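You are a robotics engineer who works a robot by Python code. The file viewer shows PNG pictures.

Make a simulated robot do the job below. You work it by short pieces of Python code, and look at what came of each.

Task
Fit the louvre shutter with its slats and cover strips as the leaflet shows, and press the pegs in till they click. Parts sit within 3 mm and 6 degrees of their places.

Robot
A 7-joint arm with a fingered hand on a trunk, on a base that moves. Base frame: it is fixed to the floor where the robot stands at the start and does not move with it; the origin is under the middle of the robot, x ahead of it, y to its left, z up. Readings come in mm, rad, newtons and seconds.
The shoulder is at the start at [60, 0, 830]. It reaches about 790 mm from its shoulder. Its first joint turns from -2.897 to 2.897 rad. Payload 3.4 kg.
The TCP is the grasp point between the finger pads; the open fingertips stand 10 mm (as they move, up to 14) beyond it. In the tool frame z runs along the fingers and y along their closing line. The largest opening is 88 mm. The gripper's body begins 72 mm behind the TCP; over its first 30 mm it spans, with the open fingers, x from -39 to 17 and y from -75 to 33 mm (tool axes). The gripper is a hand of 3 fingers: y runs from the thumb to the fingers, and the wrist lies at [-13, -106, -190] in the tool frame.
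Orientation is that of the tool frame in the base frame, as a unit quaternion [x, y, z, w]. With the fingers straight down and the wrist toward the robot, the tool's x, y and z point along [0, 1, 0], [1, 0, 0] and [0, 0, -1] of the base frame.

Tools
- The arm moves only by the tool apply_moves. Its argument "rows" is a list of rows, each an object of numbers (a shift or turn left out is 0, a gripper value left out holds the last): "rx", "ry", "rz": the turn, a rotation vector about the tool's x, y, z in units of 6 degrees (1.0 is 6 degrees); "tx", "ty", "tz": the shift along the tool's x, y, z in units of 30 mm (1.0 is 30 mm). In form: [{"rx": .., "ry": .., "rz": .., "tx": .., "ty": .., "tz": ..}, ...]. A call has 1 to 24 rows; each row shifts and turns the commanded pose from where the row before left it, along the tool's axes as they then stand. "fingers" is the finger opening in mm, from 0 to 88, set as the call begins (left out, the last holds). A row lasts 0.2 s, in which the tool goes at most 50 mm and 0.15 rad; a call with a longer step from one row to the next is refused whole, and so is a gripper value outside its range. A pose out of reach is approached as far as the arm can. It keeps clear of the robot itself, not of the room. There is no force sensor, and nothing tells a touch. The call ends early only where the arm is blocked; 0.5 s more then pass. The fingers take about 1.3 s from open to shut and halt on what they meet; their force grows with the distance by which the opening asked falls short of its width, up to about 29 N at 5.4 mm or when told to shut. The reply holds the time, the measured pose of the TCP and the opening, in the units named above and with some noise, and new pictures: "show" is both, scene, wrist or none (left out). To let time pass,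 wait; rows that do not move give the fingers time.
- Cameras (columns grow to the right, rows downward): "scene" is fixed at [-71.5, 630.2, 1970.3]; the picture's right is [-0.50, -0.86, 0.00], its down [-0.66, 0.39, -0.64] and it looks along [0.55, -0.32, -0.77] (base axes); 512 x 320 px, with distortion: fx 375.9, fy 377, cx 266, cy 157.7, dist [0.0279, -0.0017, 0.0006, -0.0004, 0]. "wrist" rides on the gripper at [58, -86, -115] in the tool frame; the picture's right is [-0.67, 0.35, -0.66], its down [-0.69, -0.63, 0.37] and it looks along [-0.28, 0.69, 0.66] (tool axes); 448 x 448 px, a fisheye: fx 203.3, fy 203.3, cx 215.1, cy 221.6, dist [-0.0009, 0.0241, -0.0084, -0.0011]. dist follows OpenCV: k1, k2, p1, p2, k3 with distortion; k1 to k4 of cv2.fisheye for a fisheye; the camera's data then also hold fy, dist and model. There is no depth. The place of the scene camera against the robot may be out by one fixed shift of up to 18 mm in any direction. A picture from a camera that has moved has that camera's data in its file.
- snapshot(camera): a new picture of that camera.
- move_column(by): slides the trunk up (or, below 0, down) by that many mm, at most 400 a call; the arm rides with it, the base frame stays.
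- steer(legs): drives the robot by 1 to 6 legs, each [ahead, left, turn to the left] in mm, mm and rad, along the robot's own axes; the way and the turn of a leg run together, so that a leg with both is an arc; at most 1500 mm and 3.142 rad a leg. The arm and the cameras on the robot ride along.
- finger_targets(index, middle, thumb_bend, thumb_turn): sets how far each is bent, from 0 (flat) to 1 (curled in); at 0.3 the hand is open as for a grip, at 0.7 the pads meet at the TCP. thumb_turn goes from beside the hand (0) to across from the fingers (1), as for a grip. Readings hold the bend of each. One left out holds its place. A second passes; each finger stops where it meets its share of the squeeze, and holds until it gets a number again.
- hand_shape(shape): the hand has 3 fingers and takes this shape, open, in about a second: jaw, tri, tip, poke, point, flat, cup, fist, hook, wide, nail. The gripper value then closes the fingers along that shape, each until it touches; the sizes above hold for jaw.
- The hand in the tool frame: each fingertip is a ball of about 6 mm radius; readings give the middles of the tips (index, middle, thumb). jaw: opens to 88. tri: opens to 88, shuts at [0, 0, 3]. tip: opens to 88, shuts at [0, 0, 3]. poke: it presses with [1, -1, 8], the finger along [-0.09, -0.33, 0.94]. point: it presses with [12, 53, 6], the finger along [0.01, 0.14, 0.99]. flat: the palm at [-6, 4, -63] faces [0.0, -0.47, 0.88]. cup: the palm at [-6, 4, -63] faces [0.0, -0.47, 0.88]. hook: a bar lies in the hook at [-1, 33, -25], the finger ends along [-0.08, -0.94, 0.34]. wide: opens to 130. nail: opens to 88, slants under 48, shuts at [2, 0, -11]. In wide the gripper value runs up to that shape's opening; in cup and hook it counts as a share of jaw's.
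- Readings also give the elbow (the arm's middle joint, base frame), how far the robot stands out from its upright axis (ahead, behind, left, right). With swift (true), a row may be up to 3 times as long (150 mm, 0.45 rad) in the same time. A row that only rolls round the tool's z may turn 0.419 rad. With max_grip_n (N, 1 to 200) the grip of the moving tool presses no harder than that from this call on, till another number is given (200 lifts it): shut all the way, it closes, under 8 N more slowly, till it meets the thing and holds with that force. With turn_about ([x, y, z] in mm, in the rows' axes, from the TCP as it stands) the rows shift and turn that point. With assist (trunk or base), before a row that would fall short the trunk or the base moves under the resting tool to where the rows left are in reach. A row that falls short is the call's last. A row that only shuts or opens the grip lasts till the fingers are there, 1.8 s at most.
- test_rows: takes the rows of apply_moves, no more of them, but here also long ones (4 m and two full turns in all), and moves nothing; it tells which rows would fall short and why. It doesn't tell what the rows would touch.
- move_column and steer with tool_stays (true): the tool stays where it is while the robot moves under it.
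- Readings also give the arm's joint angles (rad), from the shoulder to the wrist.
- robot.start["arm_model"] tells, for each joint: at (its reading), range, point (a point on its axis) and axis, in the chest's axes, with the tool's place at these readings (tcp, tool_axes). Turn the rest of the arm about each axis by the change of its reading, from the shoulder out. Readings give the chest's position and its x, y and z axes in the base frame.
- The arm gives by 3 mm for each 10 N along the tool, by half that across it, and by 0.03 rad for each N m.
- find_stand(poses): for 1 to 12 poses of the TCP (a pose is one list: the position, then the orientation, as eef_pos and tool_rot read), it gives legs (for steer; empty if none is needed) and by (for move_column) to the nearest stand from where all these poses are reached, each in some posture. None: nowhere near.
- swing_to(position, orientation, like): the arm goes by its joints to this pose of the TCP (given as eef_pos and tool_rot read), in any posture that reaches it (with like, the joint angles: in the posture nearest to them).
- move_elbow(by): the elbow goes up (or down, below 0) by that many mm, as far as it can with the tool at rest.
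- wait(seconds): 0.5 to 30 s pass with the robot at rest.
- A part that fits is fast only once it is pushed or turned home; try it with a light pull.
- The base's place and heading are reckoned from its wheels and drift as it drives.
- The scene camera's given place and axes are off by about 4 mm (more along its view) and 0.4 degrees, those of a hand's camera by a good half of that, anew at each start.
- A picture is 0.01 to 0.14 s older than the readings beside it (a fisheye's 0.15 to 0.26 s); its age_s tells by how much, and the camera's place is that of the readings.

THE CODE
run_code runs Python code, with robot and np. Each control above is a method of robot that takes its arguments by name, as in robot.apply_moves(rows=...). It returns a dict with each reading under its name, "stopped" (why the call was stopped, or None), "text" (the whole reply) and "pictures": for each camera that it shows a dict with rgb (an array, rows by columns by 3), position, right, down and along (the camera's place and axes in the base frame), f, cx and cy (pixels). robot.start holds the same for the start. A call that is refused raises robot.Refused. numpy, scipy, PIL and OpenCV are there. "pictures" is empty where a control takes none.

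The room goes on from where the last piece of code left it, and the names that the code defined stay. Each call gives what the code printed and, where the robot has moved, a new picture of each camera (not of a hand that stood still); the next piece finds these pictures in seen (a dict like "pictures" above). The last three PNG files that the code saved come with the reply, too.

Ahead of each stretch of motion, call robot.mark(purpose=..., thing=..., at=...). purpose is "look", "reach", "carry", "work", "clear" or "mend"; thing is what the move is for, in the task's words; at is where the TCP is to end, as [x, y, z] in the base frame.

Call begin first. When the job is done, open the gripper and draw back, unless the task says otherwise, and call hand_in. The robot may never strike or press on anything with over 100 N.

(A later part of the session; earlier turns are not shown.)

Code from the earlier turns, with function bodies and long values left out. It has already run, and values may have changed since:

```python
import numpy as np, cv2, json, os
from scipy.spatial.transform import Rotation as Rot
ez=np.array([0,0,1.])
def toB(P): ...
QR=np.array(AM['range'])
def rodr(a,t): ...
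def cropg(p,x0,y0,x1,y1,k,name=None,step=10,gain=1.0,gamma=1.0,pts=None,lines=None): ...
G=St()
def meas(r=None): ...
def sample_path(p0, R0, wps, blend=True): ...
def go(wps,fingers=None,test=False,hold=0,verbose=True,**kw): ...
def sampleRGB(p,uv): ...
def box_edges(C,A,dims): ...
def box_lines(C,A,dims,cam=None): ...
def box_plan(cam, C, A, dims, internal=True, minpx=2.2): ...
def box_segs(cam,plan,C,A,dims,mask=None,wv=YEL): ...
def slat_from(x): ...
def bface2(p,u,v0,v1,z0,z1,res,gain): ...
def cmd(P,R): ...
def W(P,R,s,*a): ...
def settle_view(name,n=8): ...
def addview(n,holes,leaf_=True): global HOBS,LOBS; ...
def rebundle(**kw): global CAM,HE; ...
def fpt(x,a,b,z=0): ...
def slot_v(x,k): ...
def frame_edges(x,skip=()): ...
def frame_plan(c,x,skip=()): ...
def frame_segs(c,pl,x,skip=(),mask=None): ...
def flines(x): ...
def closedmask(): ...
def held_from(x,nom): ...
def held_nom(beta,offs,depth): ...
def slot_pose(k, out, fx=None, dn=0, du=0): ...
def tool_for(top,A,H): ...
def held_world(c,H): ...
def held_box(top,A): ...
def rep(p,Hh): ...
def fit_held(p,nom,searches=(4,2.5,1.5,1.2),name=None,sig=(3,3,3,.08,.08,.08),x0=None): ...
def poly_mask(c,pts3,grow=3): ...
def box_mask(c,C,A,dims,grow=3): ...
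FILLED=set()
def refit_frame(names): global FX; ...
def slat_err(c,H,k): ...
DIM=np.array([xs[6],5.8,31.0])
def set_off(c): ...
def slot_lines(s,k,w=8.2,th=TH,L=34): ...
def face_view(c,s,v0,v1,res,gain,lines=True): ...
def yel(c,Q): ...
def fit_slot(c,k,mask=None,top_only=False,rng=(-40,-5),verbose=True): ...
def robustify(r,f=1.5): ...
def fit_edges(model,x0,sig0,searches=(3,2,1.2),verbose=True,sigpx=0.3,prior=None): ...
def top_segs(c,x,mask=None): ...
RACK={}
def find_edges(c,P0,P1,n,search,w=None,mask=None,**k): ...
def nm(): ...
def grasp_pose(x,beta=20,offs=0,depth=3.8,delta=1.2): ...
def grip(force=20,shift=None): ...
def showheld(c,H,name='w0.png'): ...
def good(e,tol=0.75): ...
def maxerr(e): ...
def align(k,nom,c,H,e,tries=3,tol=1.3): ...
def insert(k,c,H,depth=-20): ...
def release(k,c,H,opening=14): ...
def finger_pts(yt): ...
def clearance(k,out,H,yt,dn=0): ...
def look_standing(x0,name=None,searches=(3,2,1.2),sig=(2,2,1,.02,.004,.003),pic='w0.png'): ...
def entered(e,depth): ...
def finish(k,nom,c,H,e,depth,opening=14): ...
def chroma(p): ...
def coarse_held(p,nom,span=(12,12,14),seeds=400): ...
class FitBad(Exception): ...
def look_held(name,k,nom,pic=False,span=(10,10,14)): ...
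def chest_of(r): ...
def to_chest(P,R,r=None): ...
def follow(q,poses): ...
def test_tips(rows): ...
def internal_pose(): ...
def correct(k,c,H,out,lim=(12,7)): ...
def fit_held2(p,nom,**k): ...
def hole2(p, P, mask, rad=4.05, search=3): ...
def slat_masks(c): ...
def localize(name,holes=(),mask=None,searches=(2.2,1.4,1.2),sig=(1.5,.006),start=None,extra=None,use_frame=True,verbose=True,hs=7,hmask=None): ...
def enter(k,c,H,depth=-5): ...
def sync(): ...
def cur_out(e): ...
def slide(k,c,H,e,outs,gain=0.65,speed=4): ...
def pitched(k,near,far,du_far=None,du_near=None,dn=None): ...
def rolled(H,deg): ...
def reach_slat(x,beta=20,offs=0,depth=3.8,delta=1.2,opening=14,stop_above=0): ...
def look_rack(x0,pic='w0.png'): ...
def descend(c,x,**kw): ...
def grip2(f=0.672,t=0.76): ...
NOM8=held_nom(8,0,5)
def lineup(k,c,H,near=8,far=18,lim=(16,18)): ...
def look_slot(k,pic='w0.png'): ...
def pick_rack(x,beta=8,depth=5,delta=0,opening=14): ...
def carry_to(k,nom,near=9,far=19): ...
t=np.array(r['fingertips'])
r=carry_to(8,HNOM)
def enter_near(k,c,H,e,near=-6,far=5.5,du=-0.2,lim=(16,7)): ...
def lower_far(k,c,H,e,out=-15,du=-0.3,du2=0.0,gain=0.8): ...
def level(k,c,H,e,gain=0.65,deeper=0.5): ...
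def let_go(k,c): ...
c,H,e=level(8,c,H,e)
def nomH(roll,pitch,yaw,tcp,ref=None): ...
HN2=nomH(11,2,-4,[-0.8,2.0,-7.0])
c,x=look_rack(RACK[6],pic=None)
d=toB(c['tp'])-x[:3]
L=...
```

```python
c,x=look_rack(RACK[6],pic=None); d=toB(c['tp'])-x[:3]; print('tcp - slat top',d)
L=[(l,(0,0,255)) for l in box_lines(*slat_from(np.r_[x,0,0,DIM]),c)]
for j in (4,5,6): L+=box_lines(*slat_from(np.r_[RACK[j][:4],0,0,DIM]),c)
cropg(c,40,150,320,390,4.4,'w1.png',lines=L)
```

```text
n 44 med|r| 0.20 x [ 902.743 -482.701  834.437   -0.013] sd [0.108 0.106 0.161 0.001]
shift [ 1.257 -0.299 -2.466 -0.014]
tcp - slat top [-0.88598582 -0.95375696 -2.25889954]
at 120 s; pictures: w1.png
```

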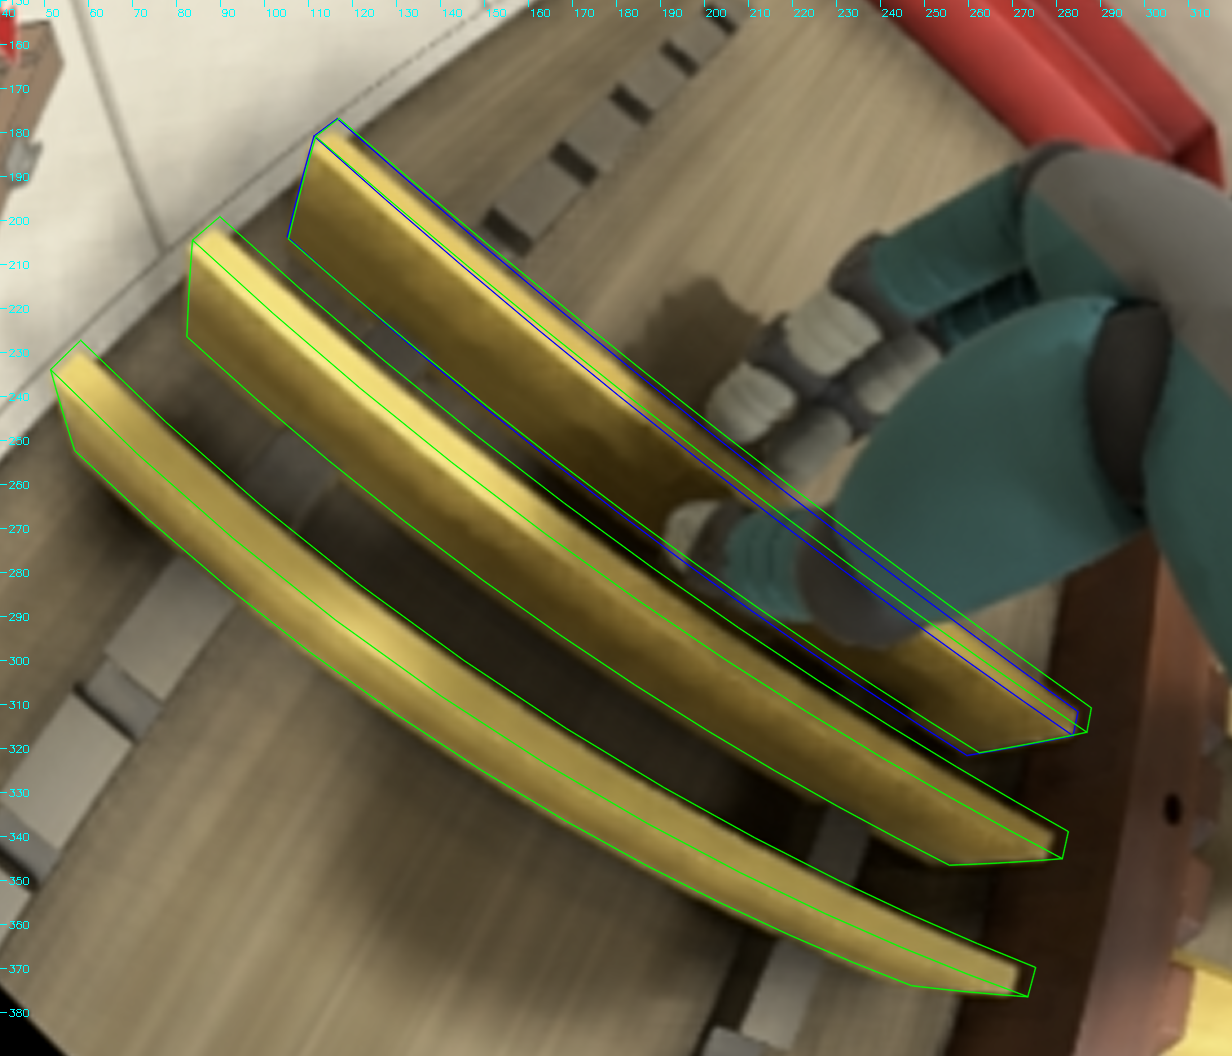

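```python
r=grip2(0.688,0.76)
t=np.array(r['fingertips']); assert 10<0.5*(t[0,1]+t[1,1])-t[2,1]<17
r=carry_to(7,HN2)
c,H,e=look_held(nm(),7,HN2); print(G.last['bend']); showheld(c,H)
```

```text
grip 121.3 [0.64, 0.65, 0.72, 1.0] [[6.3, 10.6, 4.1], [-9.9, 9.7, 5.2], [1.7, -2.6, 1.2]]
t=124.9 pos=[ 813.7 -177.6  865.8] B=[ 668.1 -497.3  865.8] w=0.0 q=[1.04, 0.431, 1.606, 2.227, 2.239, -0.932, -0.838] elbow=[559.1, -384.2, 1216.9] stop=None err [ 0.6 -0.7 -1.2] [-0.003  0.003 -0.001]
held n 132 med 0.10 p90 0.20 tcp in slat [-1.29  4.3  -6.08] roll,pitch,yaw [18.48  0.22 -4.75]
loc W65 n 208 med 0.19 ['NM', 'FM', 'FR'] [ 0.22 -0.11  0.04  0.12 -0.01  0.12] d [-0.91  0.01  0.24] [ 1.   0.9 -1.2] sd [0.09 0.08 0.07]
lower edge (du,dn,out): near [4.86 0.06 4.66] far [ 4.25 -2.6  19.32] roll,pitch,yaw [ 7.49 -4.68 -0.54]
tips [[5.5, 10.6, 5.4], [-9.9, 9.7, 5.2], [0.9, -1.7, 1.3]]
[0.63, 0.65, 0.72, 1.0]
at 125 s; pictures: scene, wrist, w0.png
```

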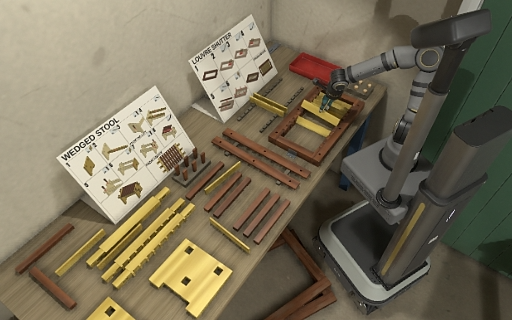

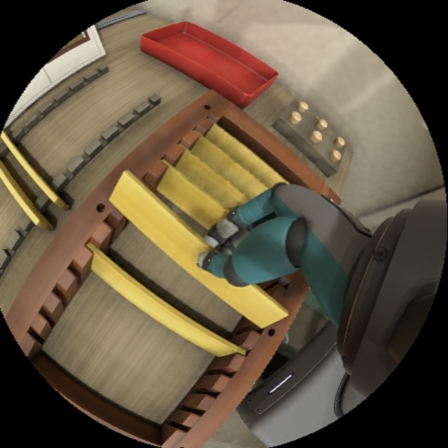

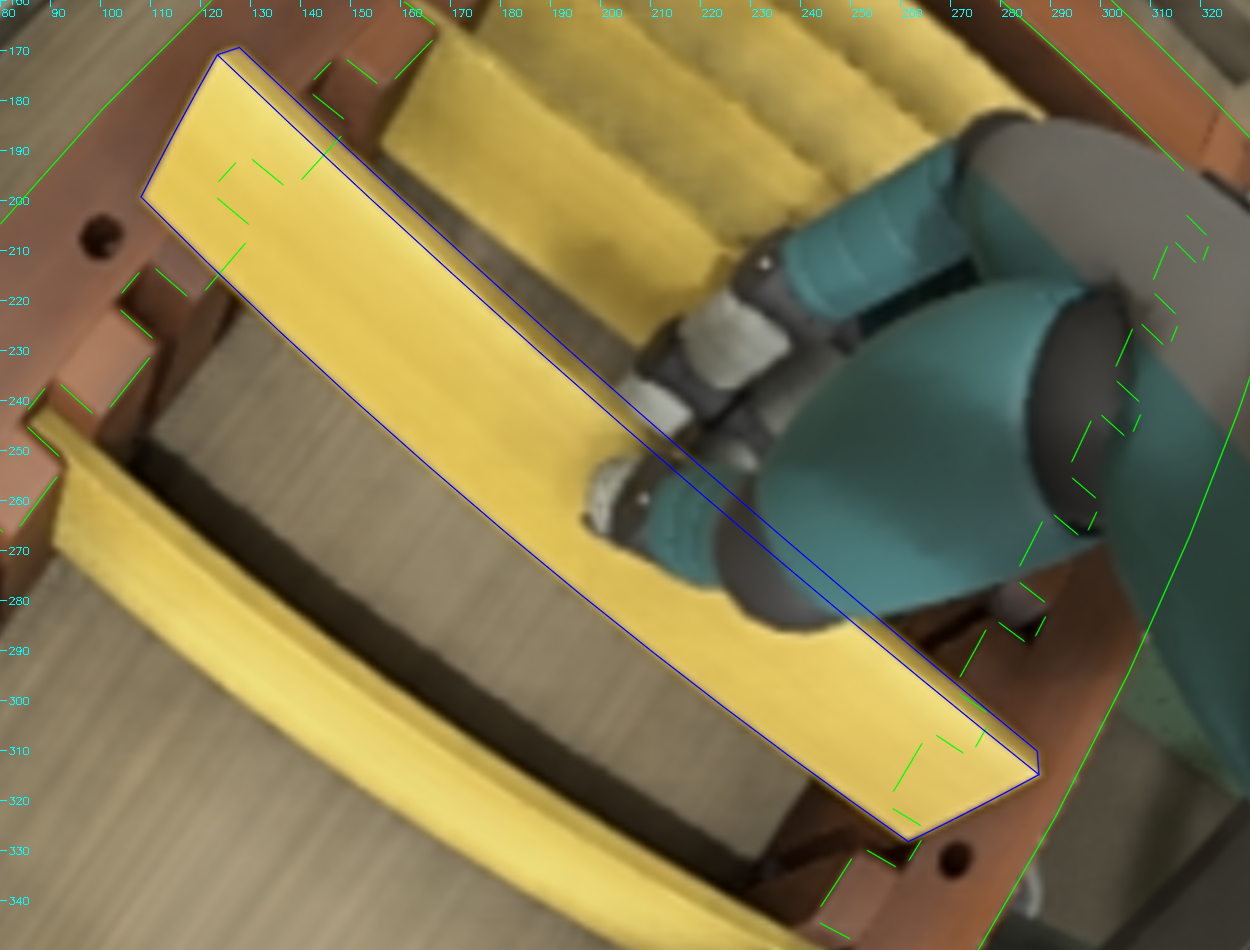

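```python
def enter_near(k,c,H,e,near=-6,far=5.5,du=-0.1,lim=(16,9)):
    sync(); set_off(c); n0=e[0]['near'][2]; n1=min(n0,4.5)
    P1,R1=tool_for(*pitched(k,n1,n1+11.5,du_near=2.5),H)
    P2,R2=tool_for(*pitched(k,near,far+0.5,du_near=2.0),H)
    P3,R3=tool_for(*pitched(k,near,far,du_near=du),H)
    a=np.degrees(np.linalg.norm(Rot.from_matrix(R1@c['tR2'].T).as_rotvec()))
    if np.linalg.norm(P1-c['tp2'])>lim[0] or a>lim[1]: raise FitBad('too large')
    go([W(P1,R1,4,0.04),W(P2,R2,3.5,0.03),W(P3,R3,2,0.03)],hold=3,verbose=False)
    return look_held(nm(),k,H)
c,H,e=enter_near(7,c,H,e); showheld(c,H)
```

```text
held n 132 med 0.10 p90 0.21 tcp in slat [-1.12  4.21 -6.13] roll,pitch,yaw [18.37  0.14 -4.72]
loc W66 n 194 med 0.11 ['FM', 'FR'] [0.01 0.04 0.03 0.11] d [-0.2  -0.06 -0.08] [-1.1 -0.7 -1.3] sd [0.09 0.09 0.07]
lower edge (du,dn,out): near [-0.15  1.02 -6.34] far [-0.56  2.02  5.82] roll,pitch,yaw [-0.06 -3.84  0.31]
tips [[5.8, 12.6, 5.1], [-9.9, 9.7, 5.2], [0.9, -1.7, 1.3]]
at 127 s; pictures: scene, wrist, w0.png
```

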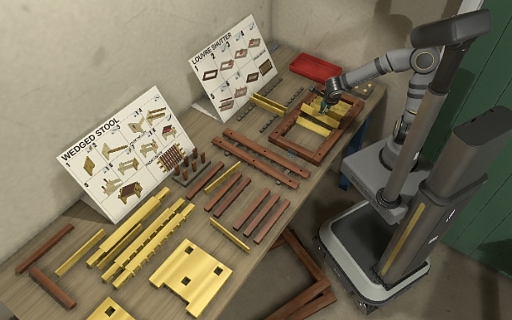

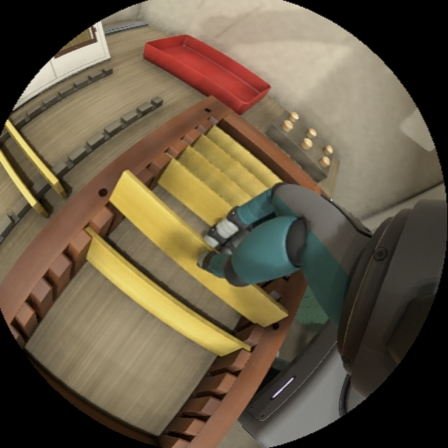

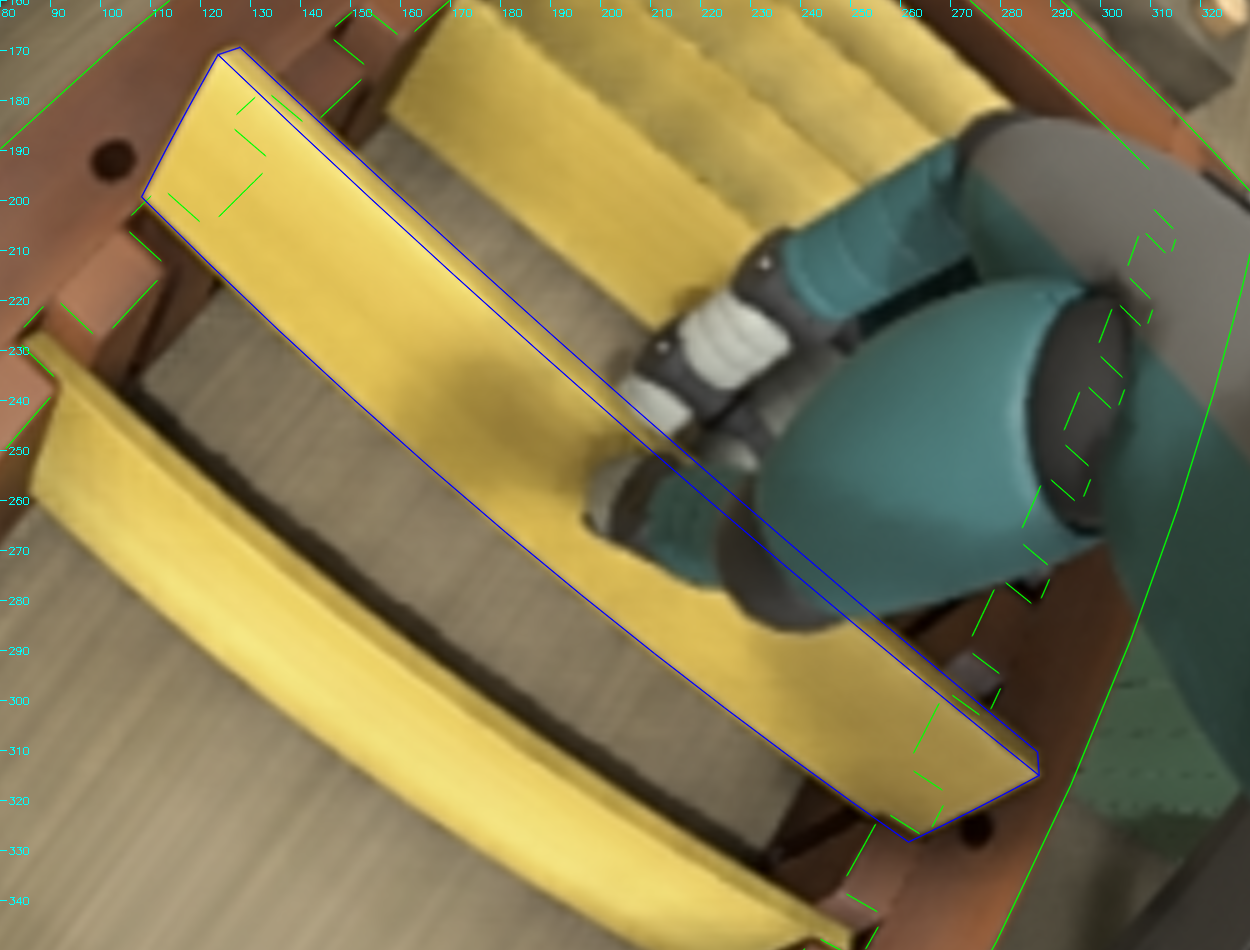

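```python
c,H,e=lower_far(7,c,H,e,out=-14,du=-0.2,du2=0.1,gain=0.95); showheld(c,H,'w1.png')
o=e[0]
if max(o['near'][2],o['far'][2])<-10 and abs(o['near'][2]-o['far'][2])<6: c,x=let_go(7,c); print(FILLED)
```

```text
held n 124 med 0.10 p90 0.20 tcp in slat [-1.34  4.27 -6.36] roll,pitch,yaw [20.92 -0.19 -4.94]
loc W67 n 204 med 0.10 ['FM', 'FR'] [0.03 0.03 0.02 0.12] d [-0.02  0.18  0.09] [-1.1 -0.6 -1.5] sd [0.07 0.07 0.06]
lower edge (du,dn,out): near [  0.9    1.48 -14.14] far [  0.89   0.78 -12.24] roll,pitch,yaw [ 2.71 -0.61 -0.21]
tips [[5.8, 12.6, 5.1], [-9.9, 9.7, 5.2], [0.9, -1.7, 1.3]]
loc W68 n 185 med 0.12 ['FM', 'FR'] [ 0.04  0.04 -0.09  0.01] d [-0.72  0.65 -0.14] [-1.1  0.7 -0.3] sd [0.09 0.08 0.07]
slot 7 n 61 med 0.40 out near -36.1 far -35.0 dn 0.04
{1, 2, 3, 4, 7, 8}
at 131 s; pictures: scene, wrist, w1.png, w0.png
```

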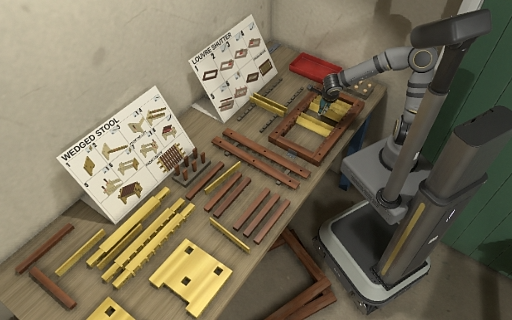

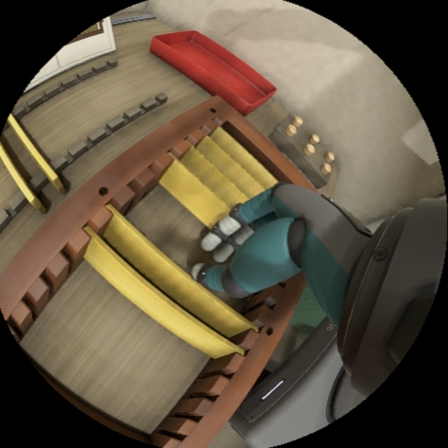

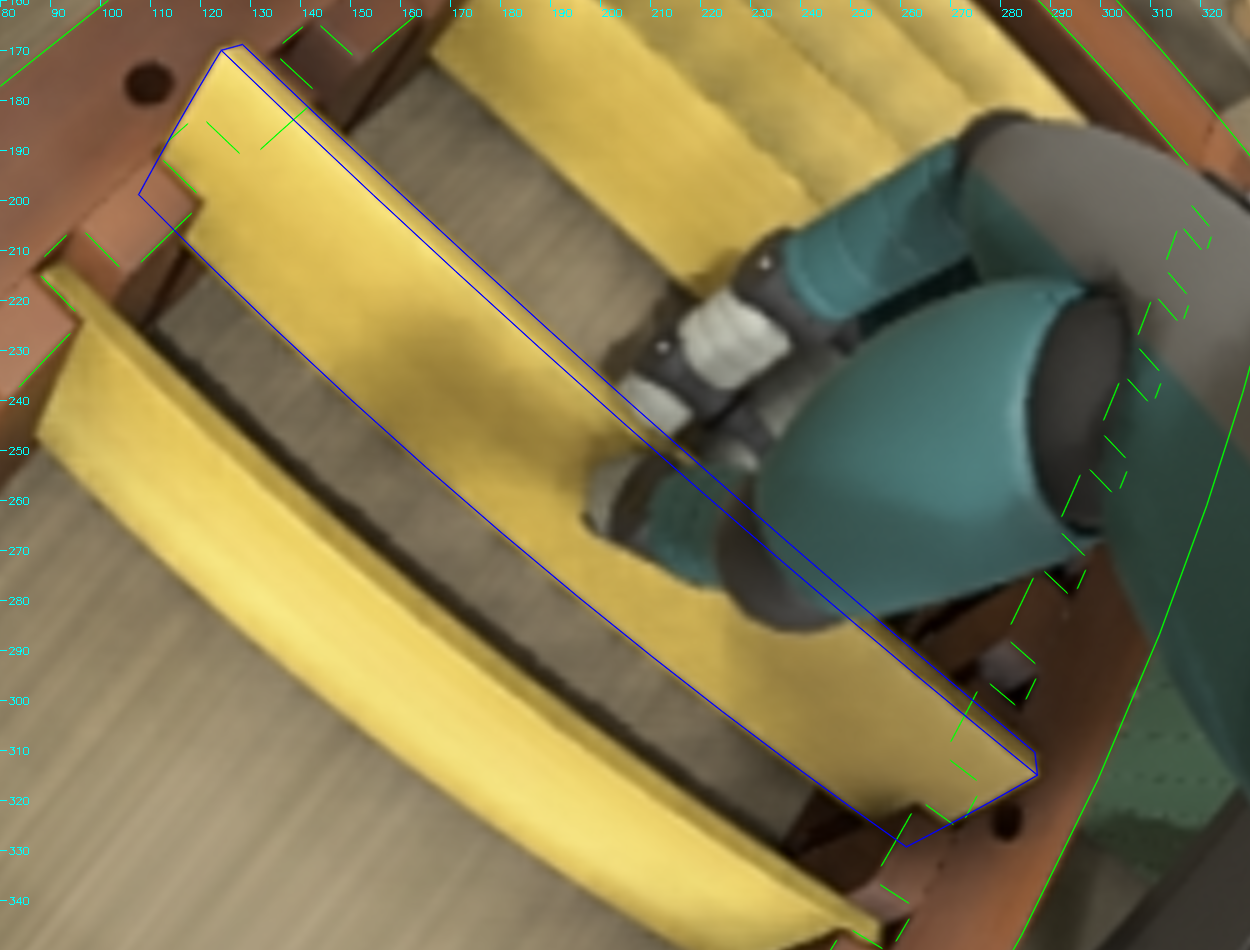

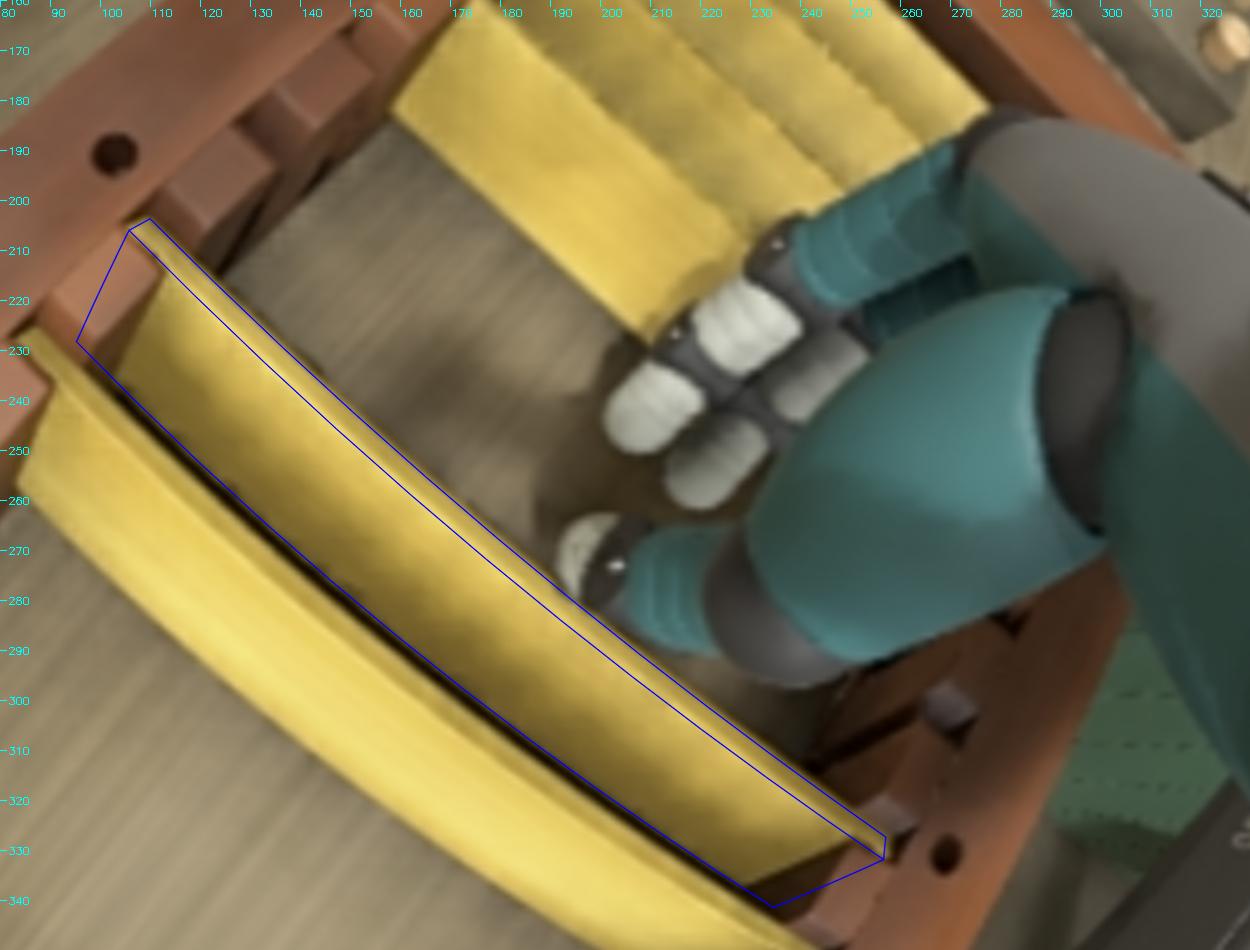

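```python
q0=np.array(G.last['joint angles'])
for j in (6,5,4):
  for b in (8,12,16,20):
    P,R=grasp_pose(RACK[j],b,0,5,0); p0,R0=G.cp,G.cR
    ps=sample_path(p0,R0,[(P+50*ez,R,30),(P,R,25)]); f=follow(q0,ps); print(j,b,f[-3][0].round(2),f[-1][0].round(2),round(f[-1][1],2))
print(QR)
```

```text
6 8 [-0.47  1.28  0.77  0.35  1.75 -1.66 -1.29] [-0.4   1.29  0.77  0.54  1.75 -1.57 -1.15] 0.01
6 12 [-0.34  1.15  0.8   0.68  1.75 -1.58 -1.09] [-0.32  1.21  0.78  0.76  1.74 -1.5  -1.  ] 0.01
6 16 [-0.28  1.08  0.81  0.86  1.74 -1.51 -0.96] [-0.27  1.15  0.79  0.91  1.71 -1.44 -0.88] 0.0
6 20 [-0.23  1.03  0.82  0.99  1.72 -1.44 -0.85] [-0.23  1.1   0.79  1.03  1.68 -1.38 -0.77] 0.0
5 8 [-0.53  1.3   0.78  0.31  1.74 -1.68 -1.26] [-0.61  1.46  0.77  0.12  1.72 -1.64 -1.29] 0.0
5 12 [-0.43  1.19  0.79  0.59  1.75 -1.62 -1.09] [-0.4   1.24  0.78  0.68  1.74 -1.54 -1.  ] 0.01
5 16 [-0.36  1.11  0.81  0.79  1.74 -1.55 -0.95] [-0.34  1.17  0.78  0.85  1.72 -1.48 -0.87] 0.0
5 20 [-0.3   1.06  0.82  0.93  1.72 -1.48 -0.84] [-0.3   1.12  0.79  0.98  1.69 -1.42 -0.76] 0.0
4 8 [-0.53  1.25  0.8   0.44  1.74 -1.7  -1.16] [-0.68  1.48  0.79  0.06  1.69 -1.67 -1.28] 8.2
4 12 [-0.55  1.27  0.78  0.41  1.74 -1.66 -1.13] [-0.5   1.29  0.78  0.55  1.73 -1.58 -1.02] 0.01
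4 16 [-0.44  1.16  0.8   0.69  1.73 -1.58 -0.95] [-0.43  1.21  0.78  0.76  1.72 -1.52 -0.87] 0.0
4 20 [-0.39  1.1   0.81  0.86  1.71 -1.52 -0.83] [-0.38  1.16  0.78  0.9   1.69 -1.46 -0.75] 0.0
[[-2.86234  2.86234]
 [-1.46608  2.05949]
 [-2.56563  2.56563]
 [ 0.03491  2.56563]
 [-2.86234  2.86234]
 [-2.00713  2.00713]
 [-3.00197  3.00197]]
at 131 s; pictures: none, as the robot has not moved
```

```python
HN8=nomH(17,1.5,-4.4,[-1.0,4.1,-6.8])
def nomB(beta,base=None):
    top,A=base or HN8; Rm=rodr(A[:,1],np.radians(beta-8)); piv=np.array([0,3,2.5])
    best=None
    for s in (1,-1):
        Rm=rodr(A[:,1],s*np.radians(beta-8)); Hh=(piv+Rm@(top-piv),Rm@A); d=np.linalg.norm(Hh[1][:,0]-held_nom(beta,0,5)[1][:,0])
        if best is None or d<best[0]: best=(d,Hh)
    return best[1]
HN14=nomB(14); G.ref=held_nom(14,0,5)
print(np.degrees(G.ref[1].T@Rot.from_matrix(HN14[1]@G.ref[1].T).as_rotvec()), HN14[1].T@-HN14[0])
P,R=pick_rack(RACK[5],beta=14,delta=0.3)
d=toB(meas()[0])-RACK[5][:3]; print('tcp - slat top',d)
assert abs(d[0])<4 and -3<d[1]<1.5 and -8<d[2]<-3.5
r=grip2(0.675,0.755)
t=np.array(r['fingertips']); assert 10<0.5*(t[0,1]+t[1,1])-t[2,1]<17
r=carry_to(6,HN14,near=10,far=20)
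c,H,e=look_held(nm(),6,HN14); print(G.last['bend']); showheld(c,H)
```

```text
[17.36679746  1.5        -2.59891246] [-1.15138616  4.1        -6.8764604 ]
t=134.0 pos=[1007.5  -40.8  831.4] B=[ 901.1 -452.6  831.4] w=15.7 q=[-0.363, 1.201, 0.794, 0.78, 1.719, -1.511, -0.927] elbow=[701.3, -195.4, 1052.8] stop=None err [-0.2  2.1 -0.3] [-0.001  0.002 -0.002]
tcp - slat top [-0.03631986  1.85983814 -5.61780275]
Traceback (most recent call last):
  File "code108", line 13, in <module>
    assert abs(d[0])<4 and -3<d[1]<1.5 and -8<d[2]<-3.5
           ^^^^^^^^^^^^^^^^^^^^^^^^^^^^^^^^^^^^^^^^^^^^
AssertionError
at 134 s; pictures: scene, wrist
```

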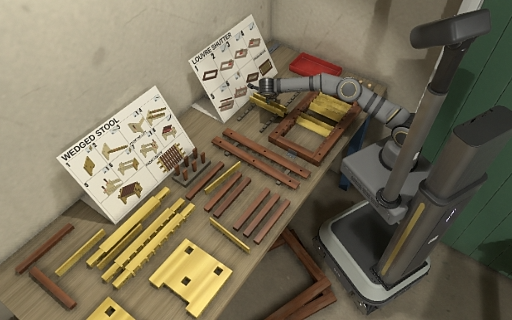

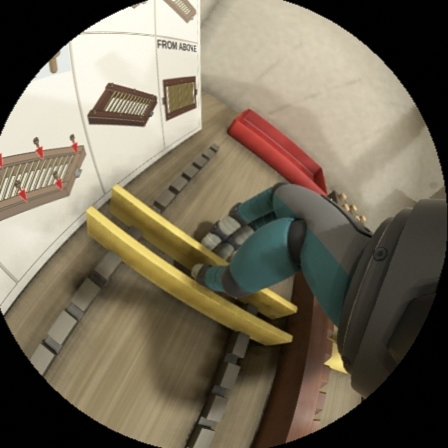

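```python
r=grip2(0.675,0.755)
t=np.array(r['fingertips']); assert 10<0.5*(t[0,1]+t[1,1])-t[2,1]<17
r=carry_to(6,HN14,near=10,far=20)
c,H,e=look_held(nm(),6,HN14); print(G.last['bend']); showheld(c,H)
```

```text
grip 135.2 [0.63, 0.64, 0.73, 1.0] [[4.7, 12.1, 4.9], [-10.8, 11.1, 4.2], [1.2, -1.9, -0.2]]
t=138.2 pos=[ 824.  -201.2  868.1] B=[ 667.8 -523.   868.1] w=0.0 q=[1.258, 0.164, 1.735, 2.293, 2.337, -0.757, -0.843] elbow=[516.9, -332.5, 1234.1] stop=None err [ 0.6 -0.5 -1. ] [ 0.001  0.003 -0.004]
held n 123 med 0.10 p90 0.21 tcp in slat [-1.16  4.65 -7.11] roll,pitch,yaw [17.72  1.04 -3.67]
loc W69 n 168 med 0.10 ['NM', 'FM', 'FR'] [ 0.04 -0.16 -0.06  0.13  0.13  0.16] d [-0.64  0.51  0.38] [-0.9  0.3 -1.2] sd [0.12 0.09 0.07]
lower edge (du,dn,out): near [3.07 0.33 8.14] far [ 2.63 -3.83 19.93] roll,pitch,yaw [ 0.31 -3.73 -1.3 ]
tips [[4.7, 12.1, 4.9], [-9.3, 11.3, 3.8], [1.3, -1.9, 0.3]]
[0.63, 0.65, 0.73, 1.0]
at 138 s; pictures: scene, wrist, w0.png
```

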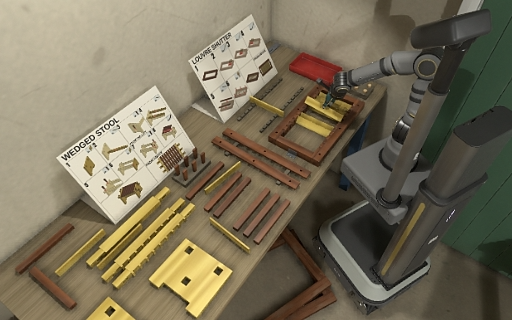

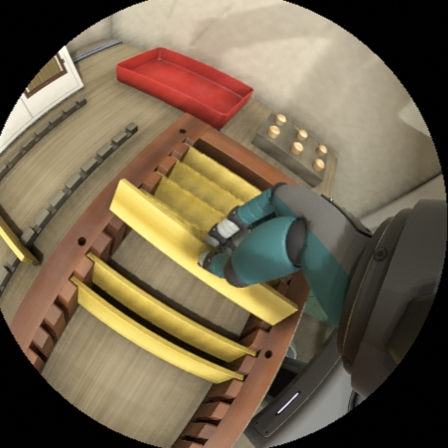

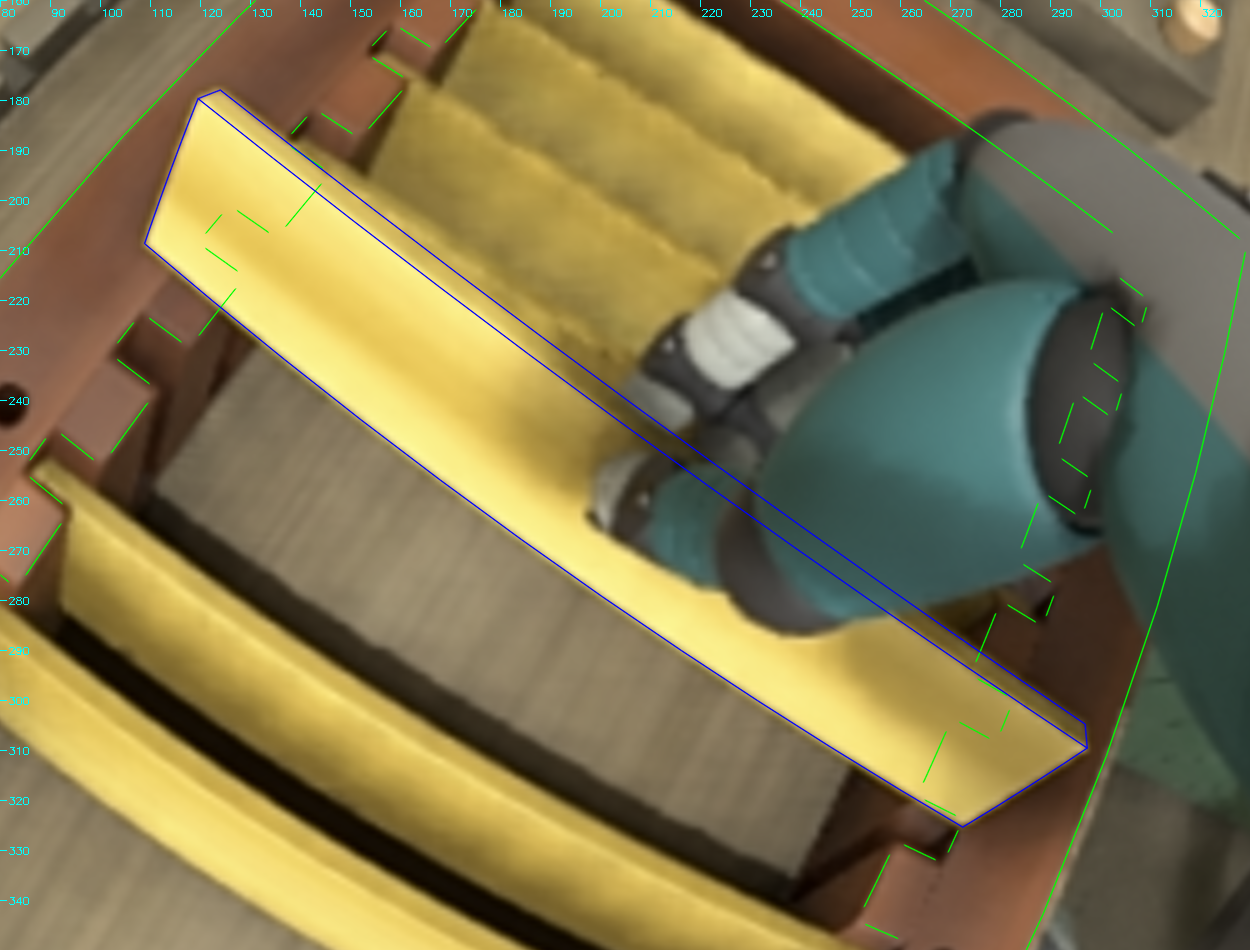

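```python
def seat(k,c,H,e,out=-14):
    c,H,e=enter_near(k,c,H,e,du=-0.2); showheld(c,H,'w2.png'); o=e[0]
    if not(o['near'][2]<-4 and abs(o['near'][1])<1.8 and -1.2<o['near'][0]<1.6 and o['far'][2]>3): print('STOP after near'); return c,H,e,None
    c,H,e=lower_far(k,c,H,e,out=out,du=-0.4,du2=-0.25,gain=0.9); showheld(c,H,'w1.png'); o=e[0]
    if max(o['near'][2],o['far'][2])<out+5 and abs(o['near'][2]-o['far'][2])<6.6:
        c,x=let_go(k,c); print(FILLED); return c,H,e,x
    print('STOP after far'); return c,H,e,None
print([round(clearance(6,o,H,13),1) for o in (-9,-12,-15)])
c,H,e,x=seat(6,c,H,e)
```

```text
[np.float64(16.7), np.float64(16.3), np.float64(15.9)]
held n 129 med 0.10 p90 0.20 tcp in slat [-0.99  4.6  -7.22] roll,pitch,yaw [18.11  0.92 -3.8 ]
loc W70 n 174 med 0.11 ['NM', 'FM', 'FR'] [ 0.03 -0.26 -0.06  0.13  0.08  0.07] d [ 0.16 -0.15  0.41] [0.7 2.7 0.3] sd [0.1  0.08 0.06]
lower edge (du,dn,out): near [ 0.79  1.39 -4.29] far [0.39 1.2  7.75] roll,pitch,yaw [ 0.59 -3.81 -0.04]
tips [[4.7, 12.1, 4.9], [-9.3, 11.3, 3.8], [1.3, -1.9, 0.3]]
held n 122 med 0.00 p90 0.10 tcp in slat [-0.84  4.74 -7.94] roll,pitch,yaw [22.27  0.48 -4.  ]
loc W71 n 180 med 0.18 ['NM', 'FM', 'FR'] [ 0.15 -0.16 -0.1   0.06  0.03  0.08] d [-0.43  0.16 -0.18] [-0.5  1.9 -0.5] sd [0.08 0.07 0.06]
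lower edge (du,dn,out): near [ -0.75   1.3  -14.77] far [ -0.75   1.46 -14.29] roll,pitch,yaw [ 4.08 -0.15  0.06]
tips [[4.7, 12.1, 4.9], [-9.1, 10.2, 3.5], [1.3, -1.9, 0.3]]
loc W72 n 165 med 0.18 ['NM', 'FM', 'FR'] [ 0.21 -0.13 -0.07  0.13  0.06  0.12] d [-0.12  0.5   0.16] [ 0.9 -0.9  0.2] sd [0.1  0.08 0.07]
slot 6 n 61 med 0.49 out near -35.5 far -34.5 dn 0.04
{1, 2, 3, 4, 6, 7, 8}
at 144 s; pictures: scene, wrist, w2.png, w1.png, w0.png
```

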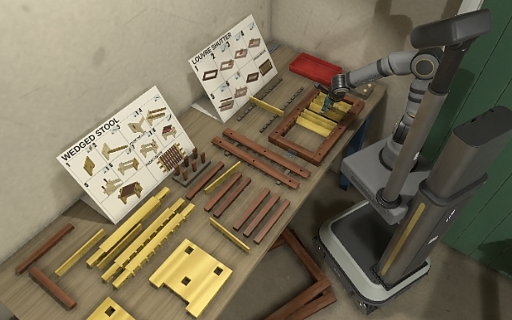

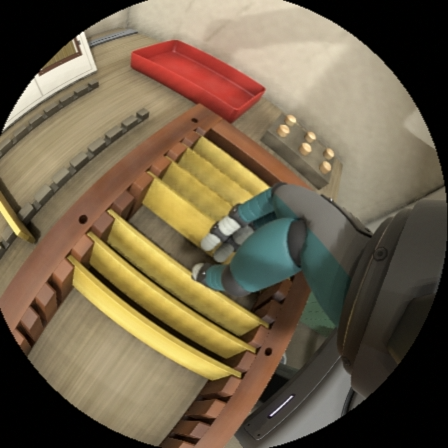

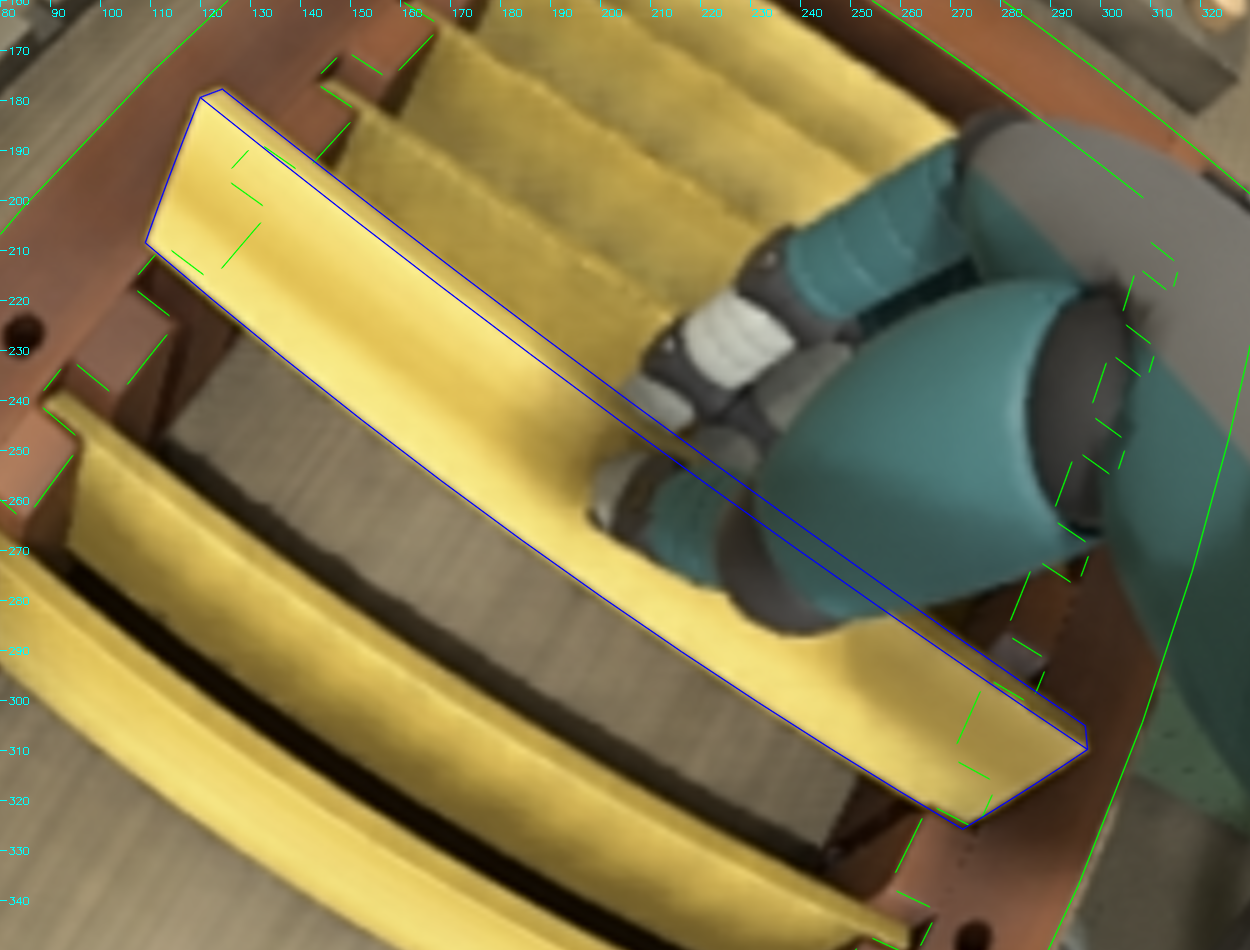

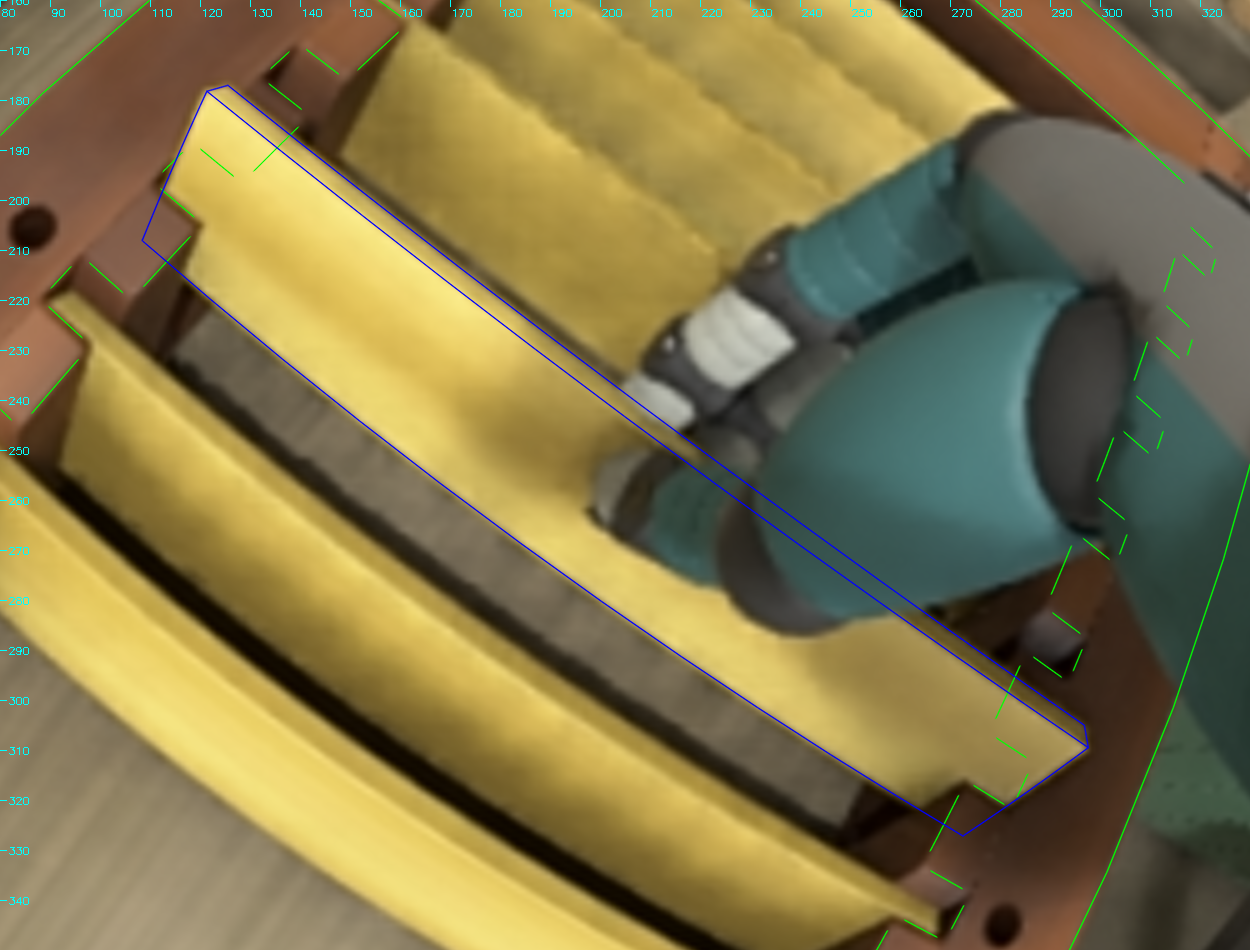

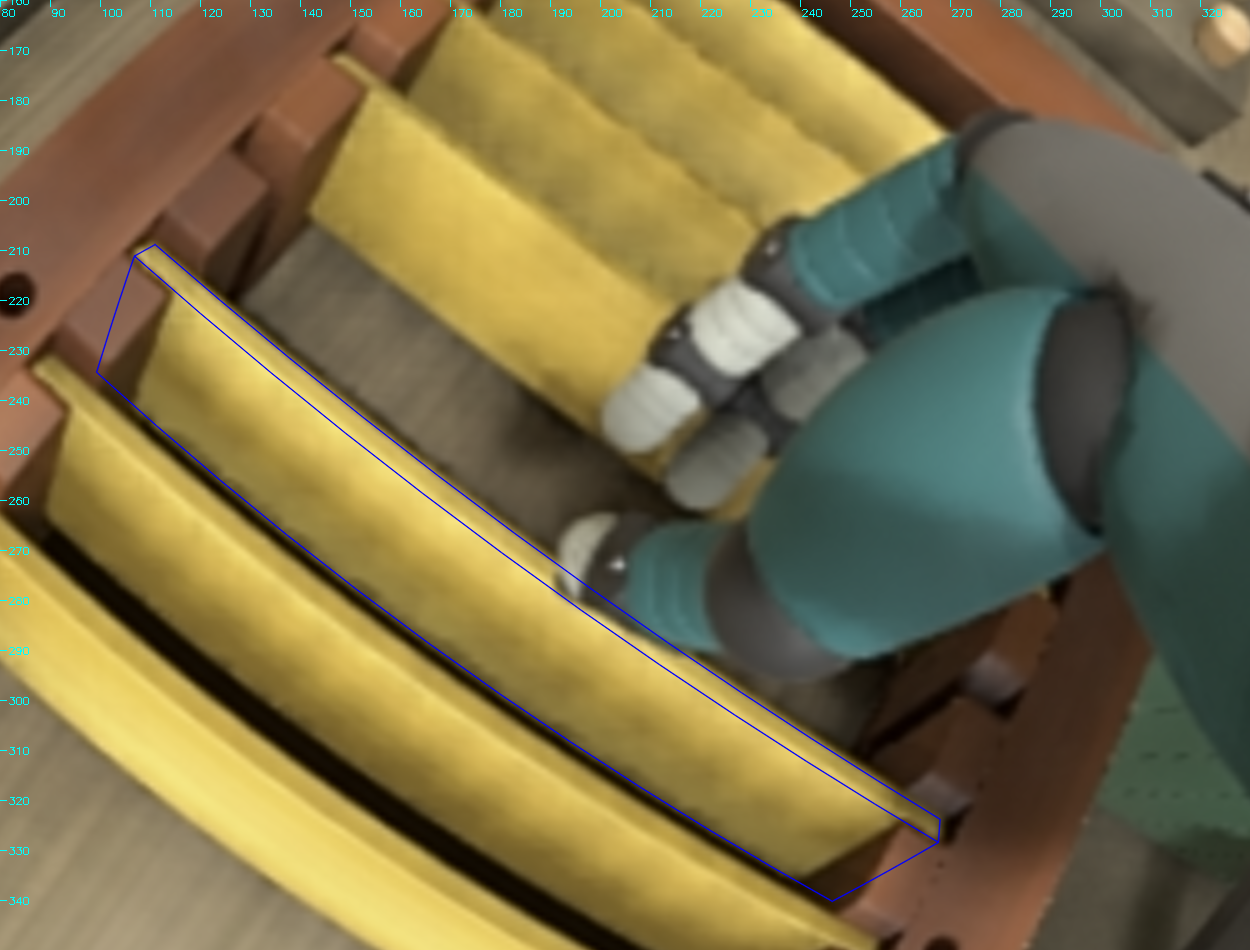

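```python
HN8=nomH(17.5,1.2,-5.0,[-1.0,4.4,-7.0])
HN16=nomB(16); G.ref=held_nom(16,0,5)
print([round(clearance(5,o,HN16,13),1) for o in (-9,-12,-15)],[round(clearance(5,o,HN16,11),1) for o in (-9,-12,-15)])
P,R=pick_rack(RACK[4],beta=16,delta=0)
d=toB(meas()[0])-RACK[4][:3]; print('tcp - slat top',d)
assert abs(d[0])<4 and -3<d[1]<3 and -8<d[2]<-3.5
r=grip2(0.675,0.755)
t=np.array(r['fingertips']); assert 10<0.5*(t[0,1]+t[1,1])-t[2,1]<17
r=carry_to(5,HN16,near=10,far=20)
c,H,e=look_held(nm(),5,HN16); print(G.last['bend']); showheld(c,H)
```

```text
[np.float64(2.3), np.float64(0.5), np.float64(-1.4)] [np.float64(3.3), np.float64(1.4), np.float64(-0.5)]
t=146.7 pos=[998.  -16.5 831.1] B=[ 902.4 -426.5  831.1] w=14.3 q=[-0.431, 1.204, 0.761, 0.763, 1.733, -1.508, -0.871] elbow=[691.5, -180.4, 1050.2] stop=None err [ 1.  -0.3 -0.7] [-0.001 -0.002  0.001]
tcp - slat top [ 1.22689134 -0.16452973 -6.02410744]
grip 147.9 [0.63, 0.64, 0.73, 1.0] [[3.2, 12.0, 4.3], [-8.8, 10.6, 5.0], [1.6, -2.1, 1.1]]
t=151.0 pos=[ 834.1 -225.7  868.6] B=[ 666.9 -549.5  868.6] w=0.0 q=[0.894, -0.101, 1.211, 2.314, 2.688, -0.56, -1.175] elbow=[487.4, -276.8, 1240.5] stop=None err [-0.3 -0.4 -0.5] [-0.003 -0.001 -0.   ]
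held n 125 med 0.10 p90 0.21 tcp in slat [ 0.82  6.72 -9.13] roll,pitch,yaw [22.92 -0.22 -2.5 ]
loc W73 n 140 med 0.11 ['NM', 'FM', 'FR'] [ 0.09 -0.05 -0.04  0.07 -0.05  0.14] d [ 0.2  -0.37  0.93] [ 0.   1.2 -0.1] sd [0.12 0.09 0.07]
lower edge (du,dn,out): near [ 1.95 -1.37 10.42] far [ 1.41 -0.79 24.43] roll,pitch,yaw [ 4.75 -4.42  0.37]
tips [[3.5, 13.1, 4.2], [-8.1, 12.2, 4.0], [1.3, 0.6, 0.5]]
[0.61, 0.63, 0.74, 1.0]
at 151 s; pictures: scene, wrist, w0.png
```

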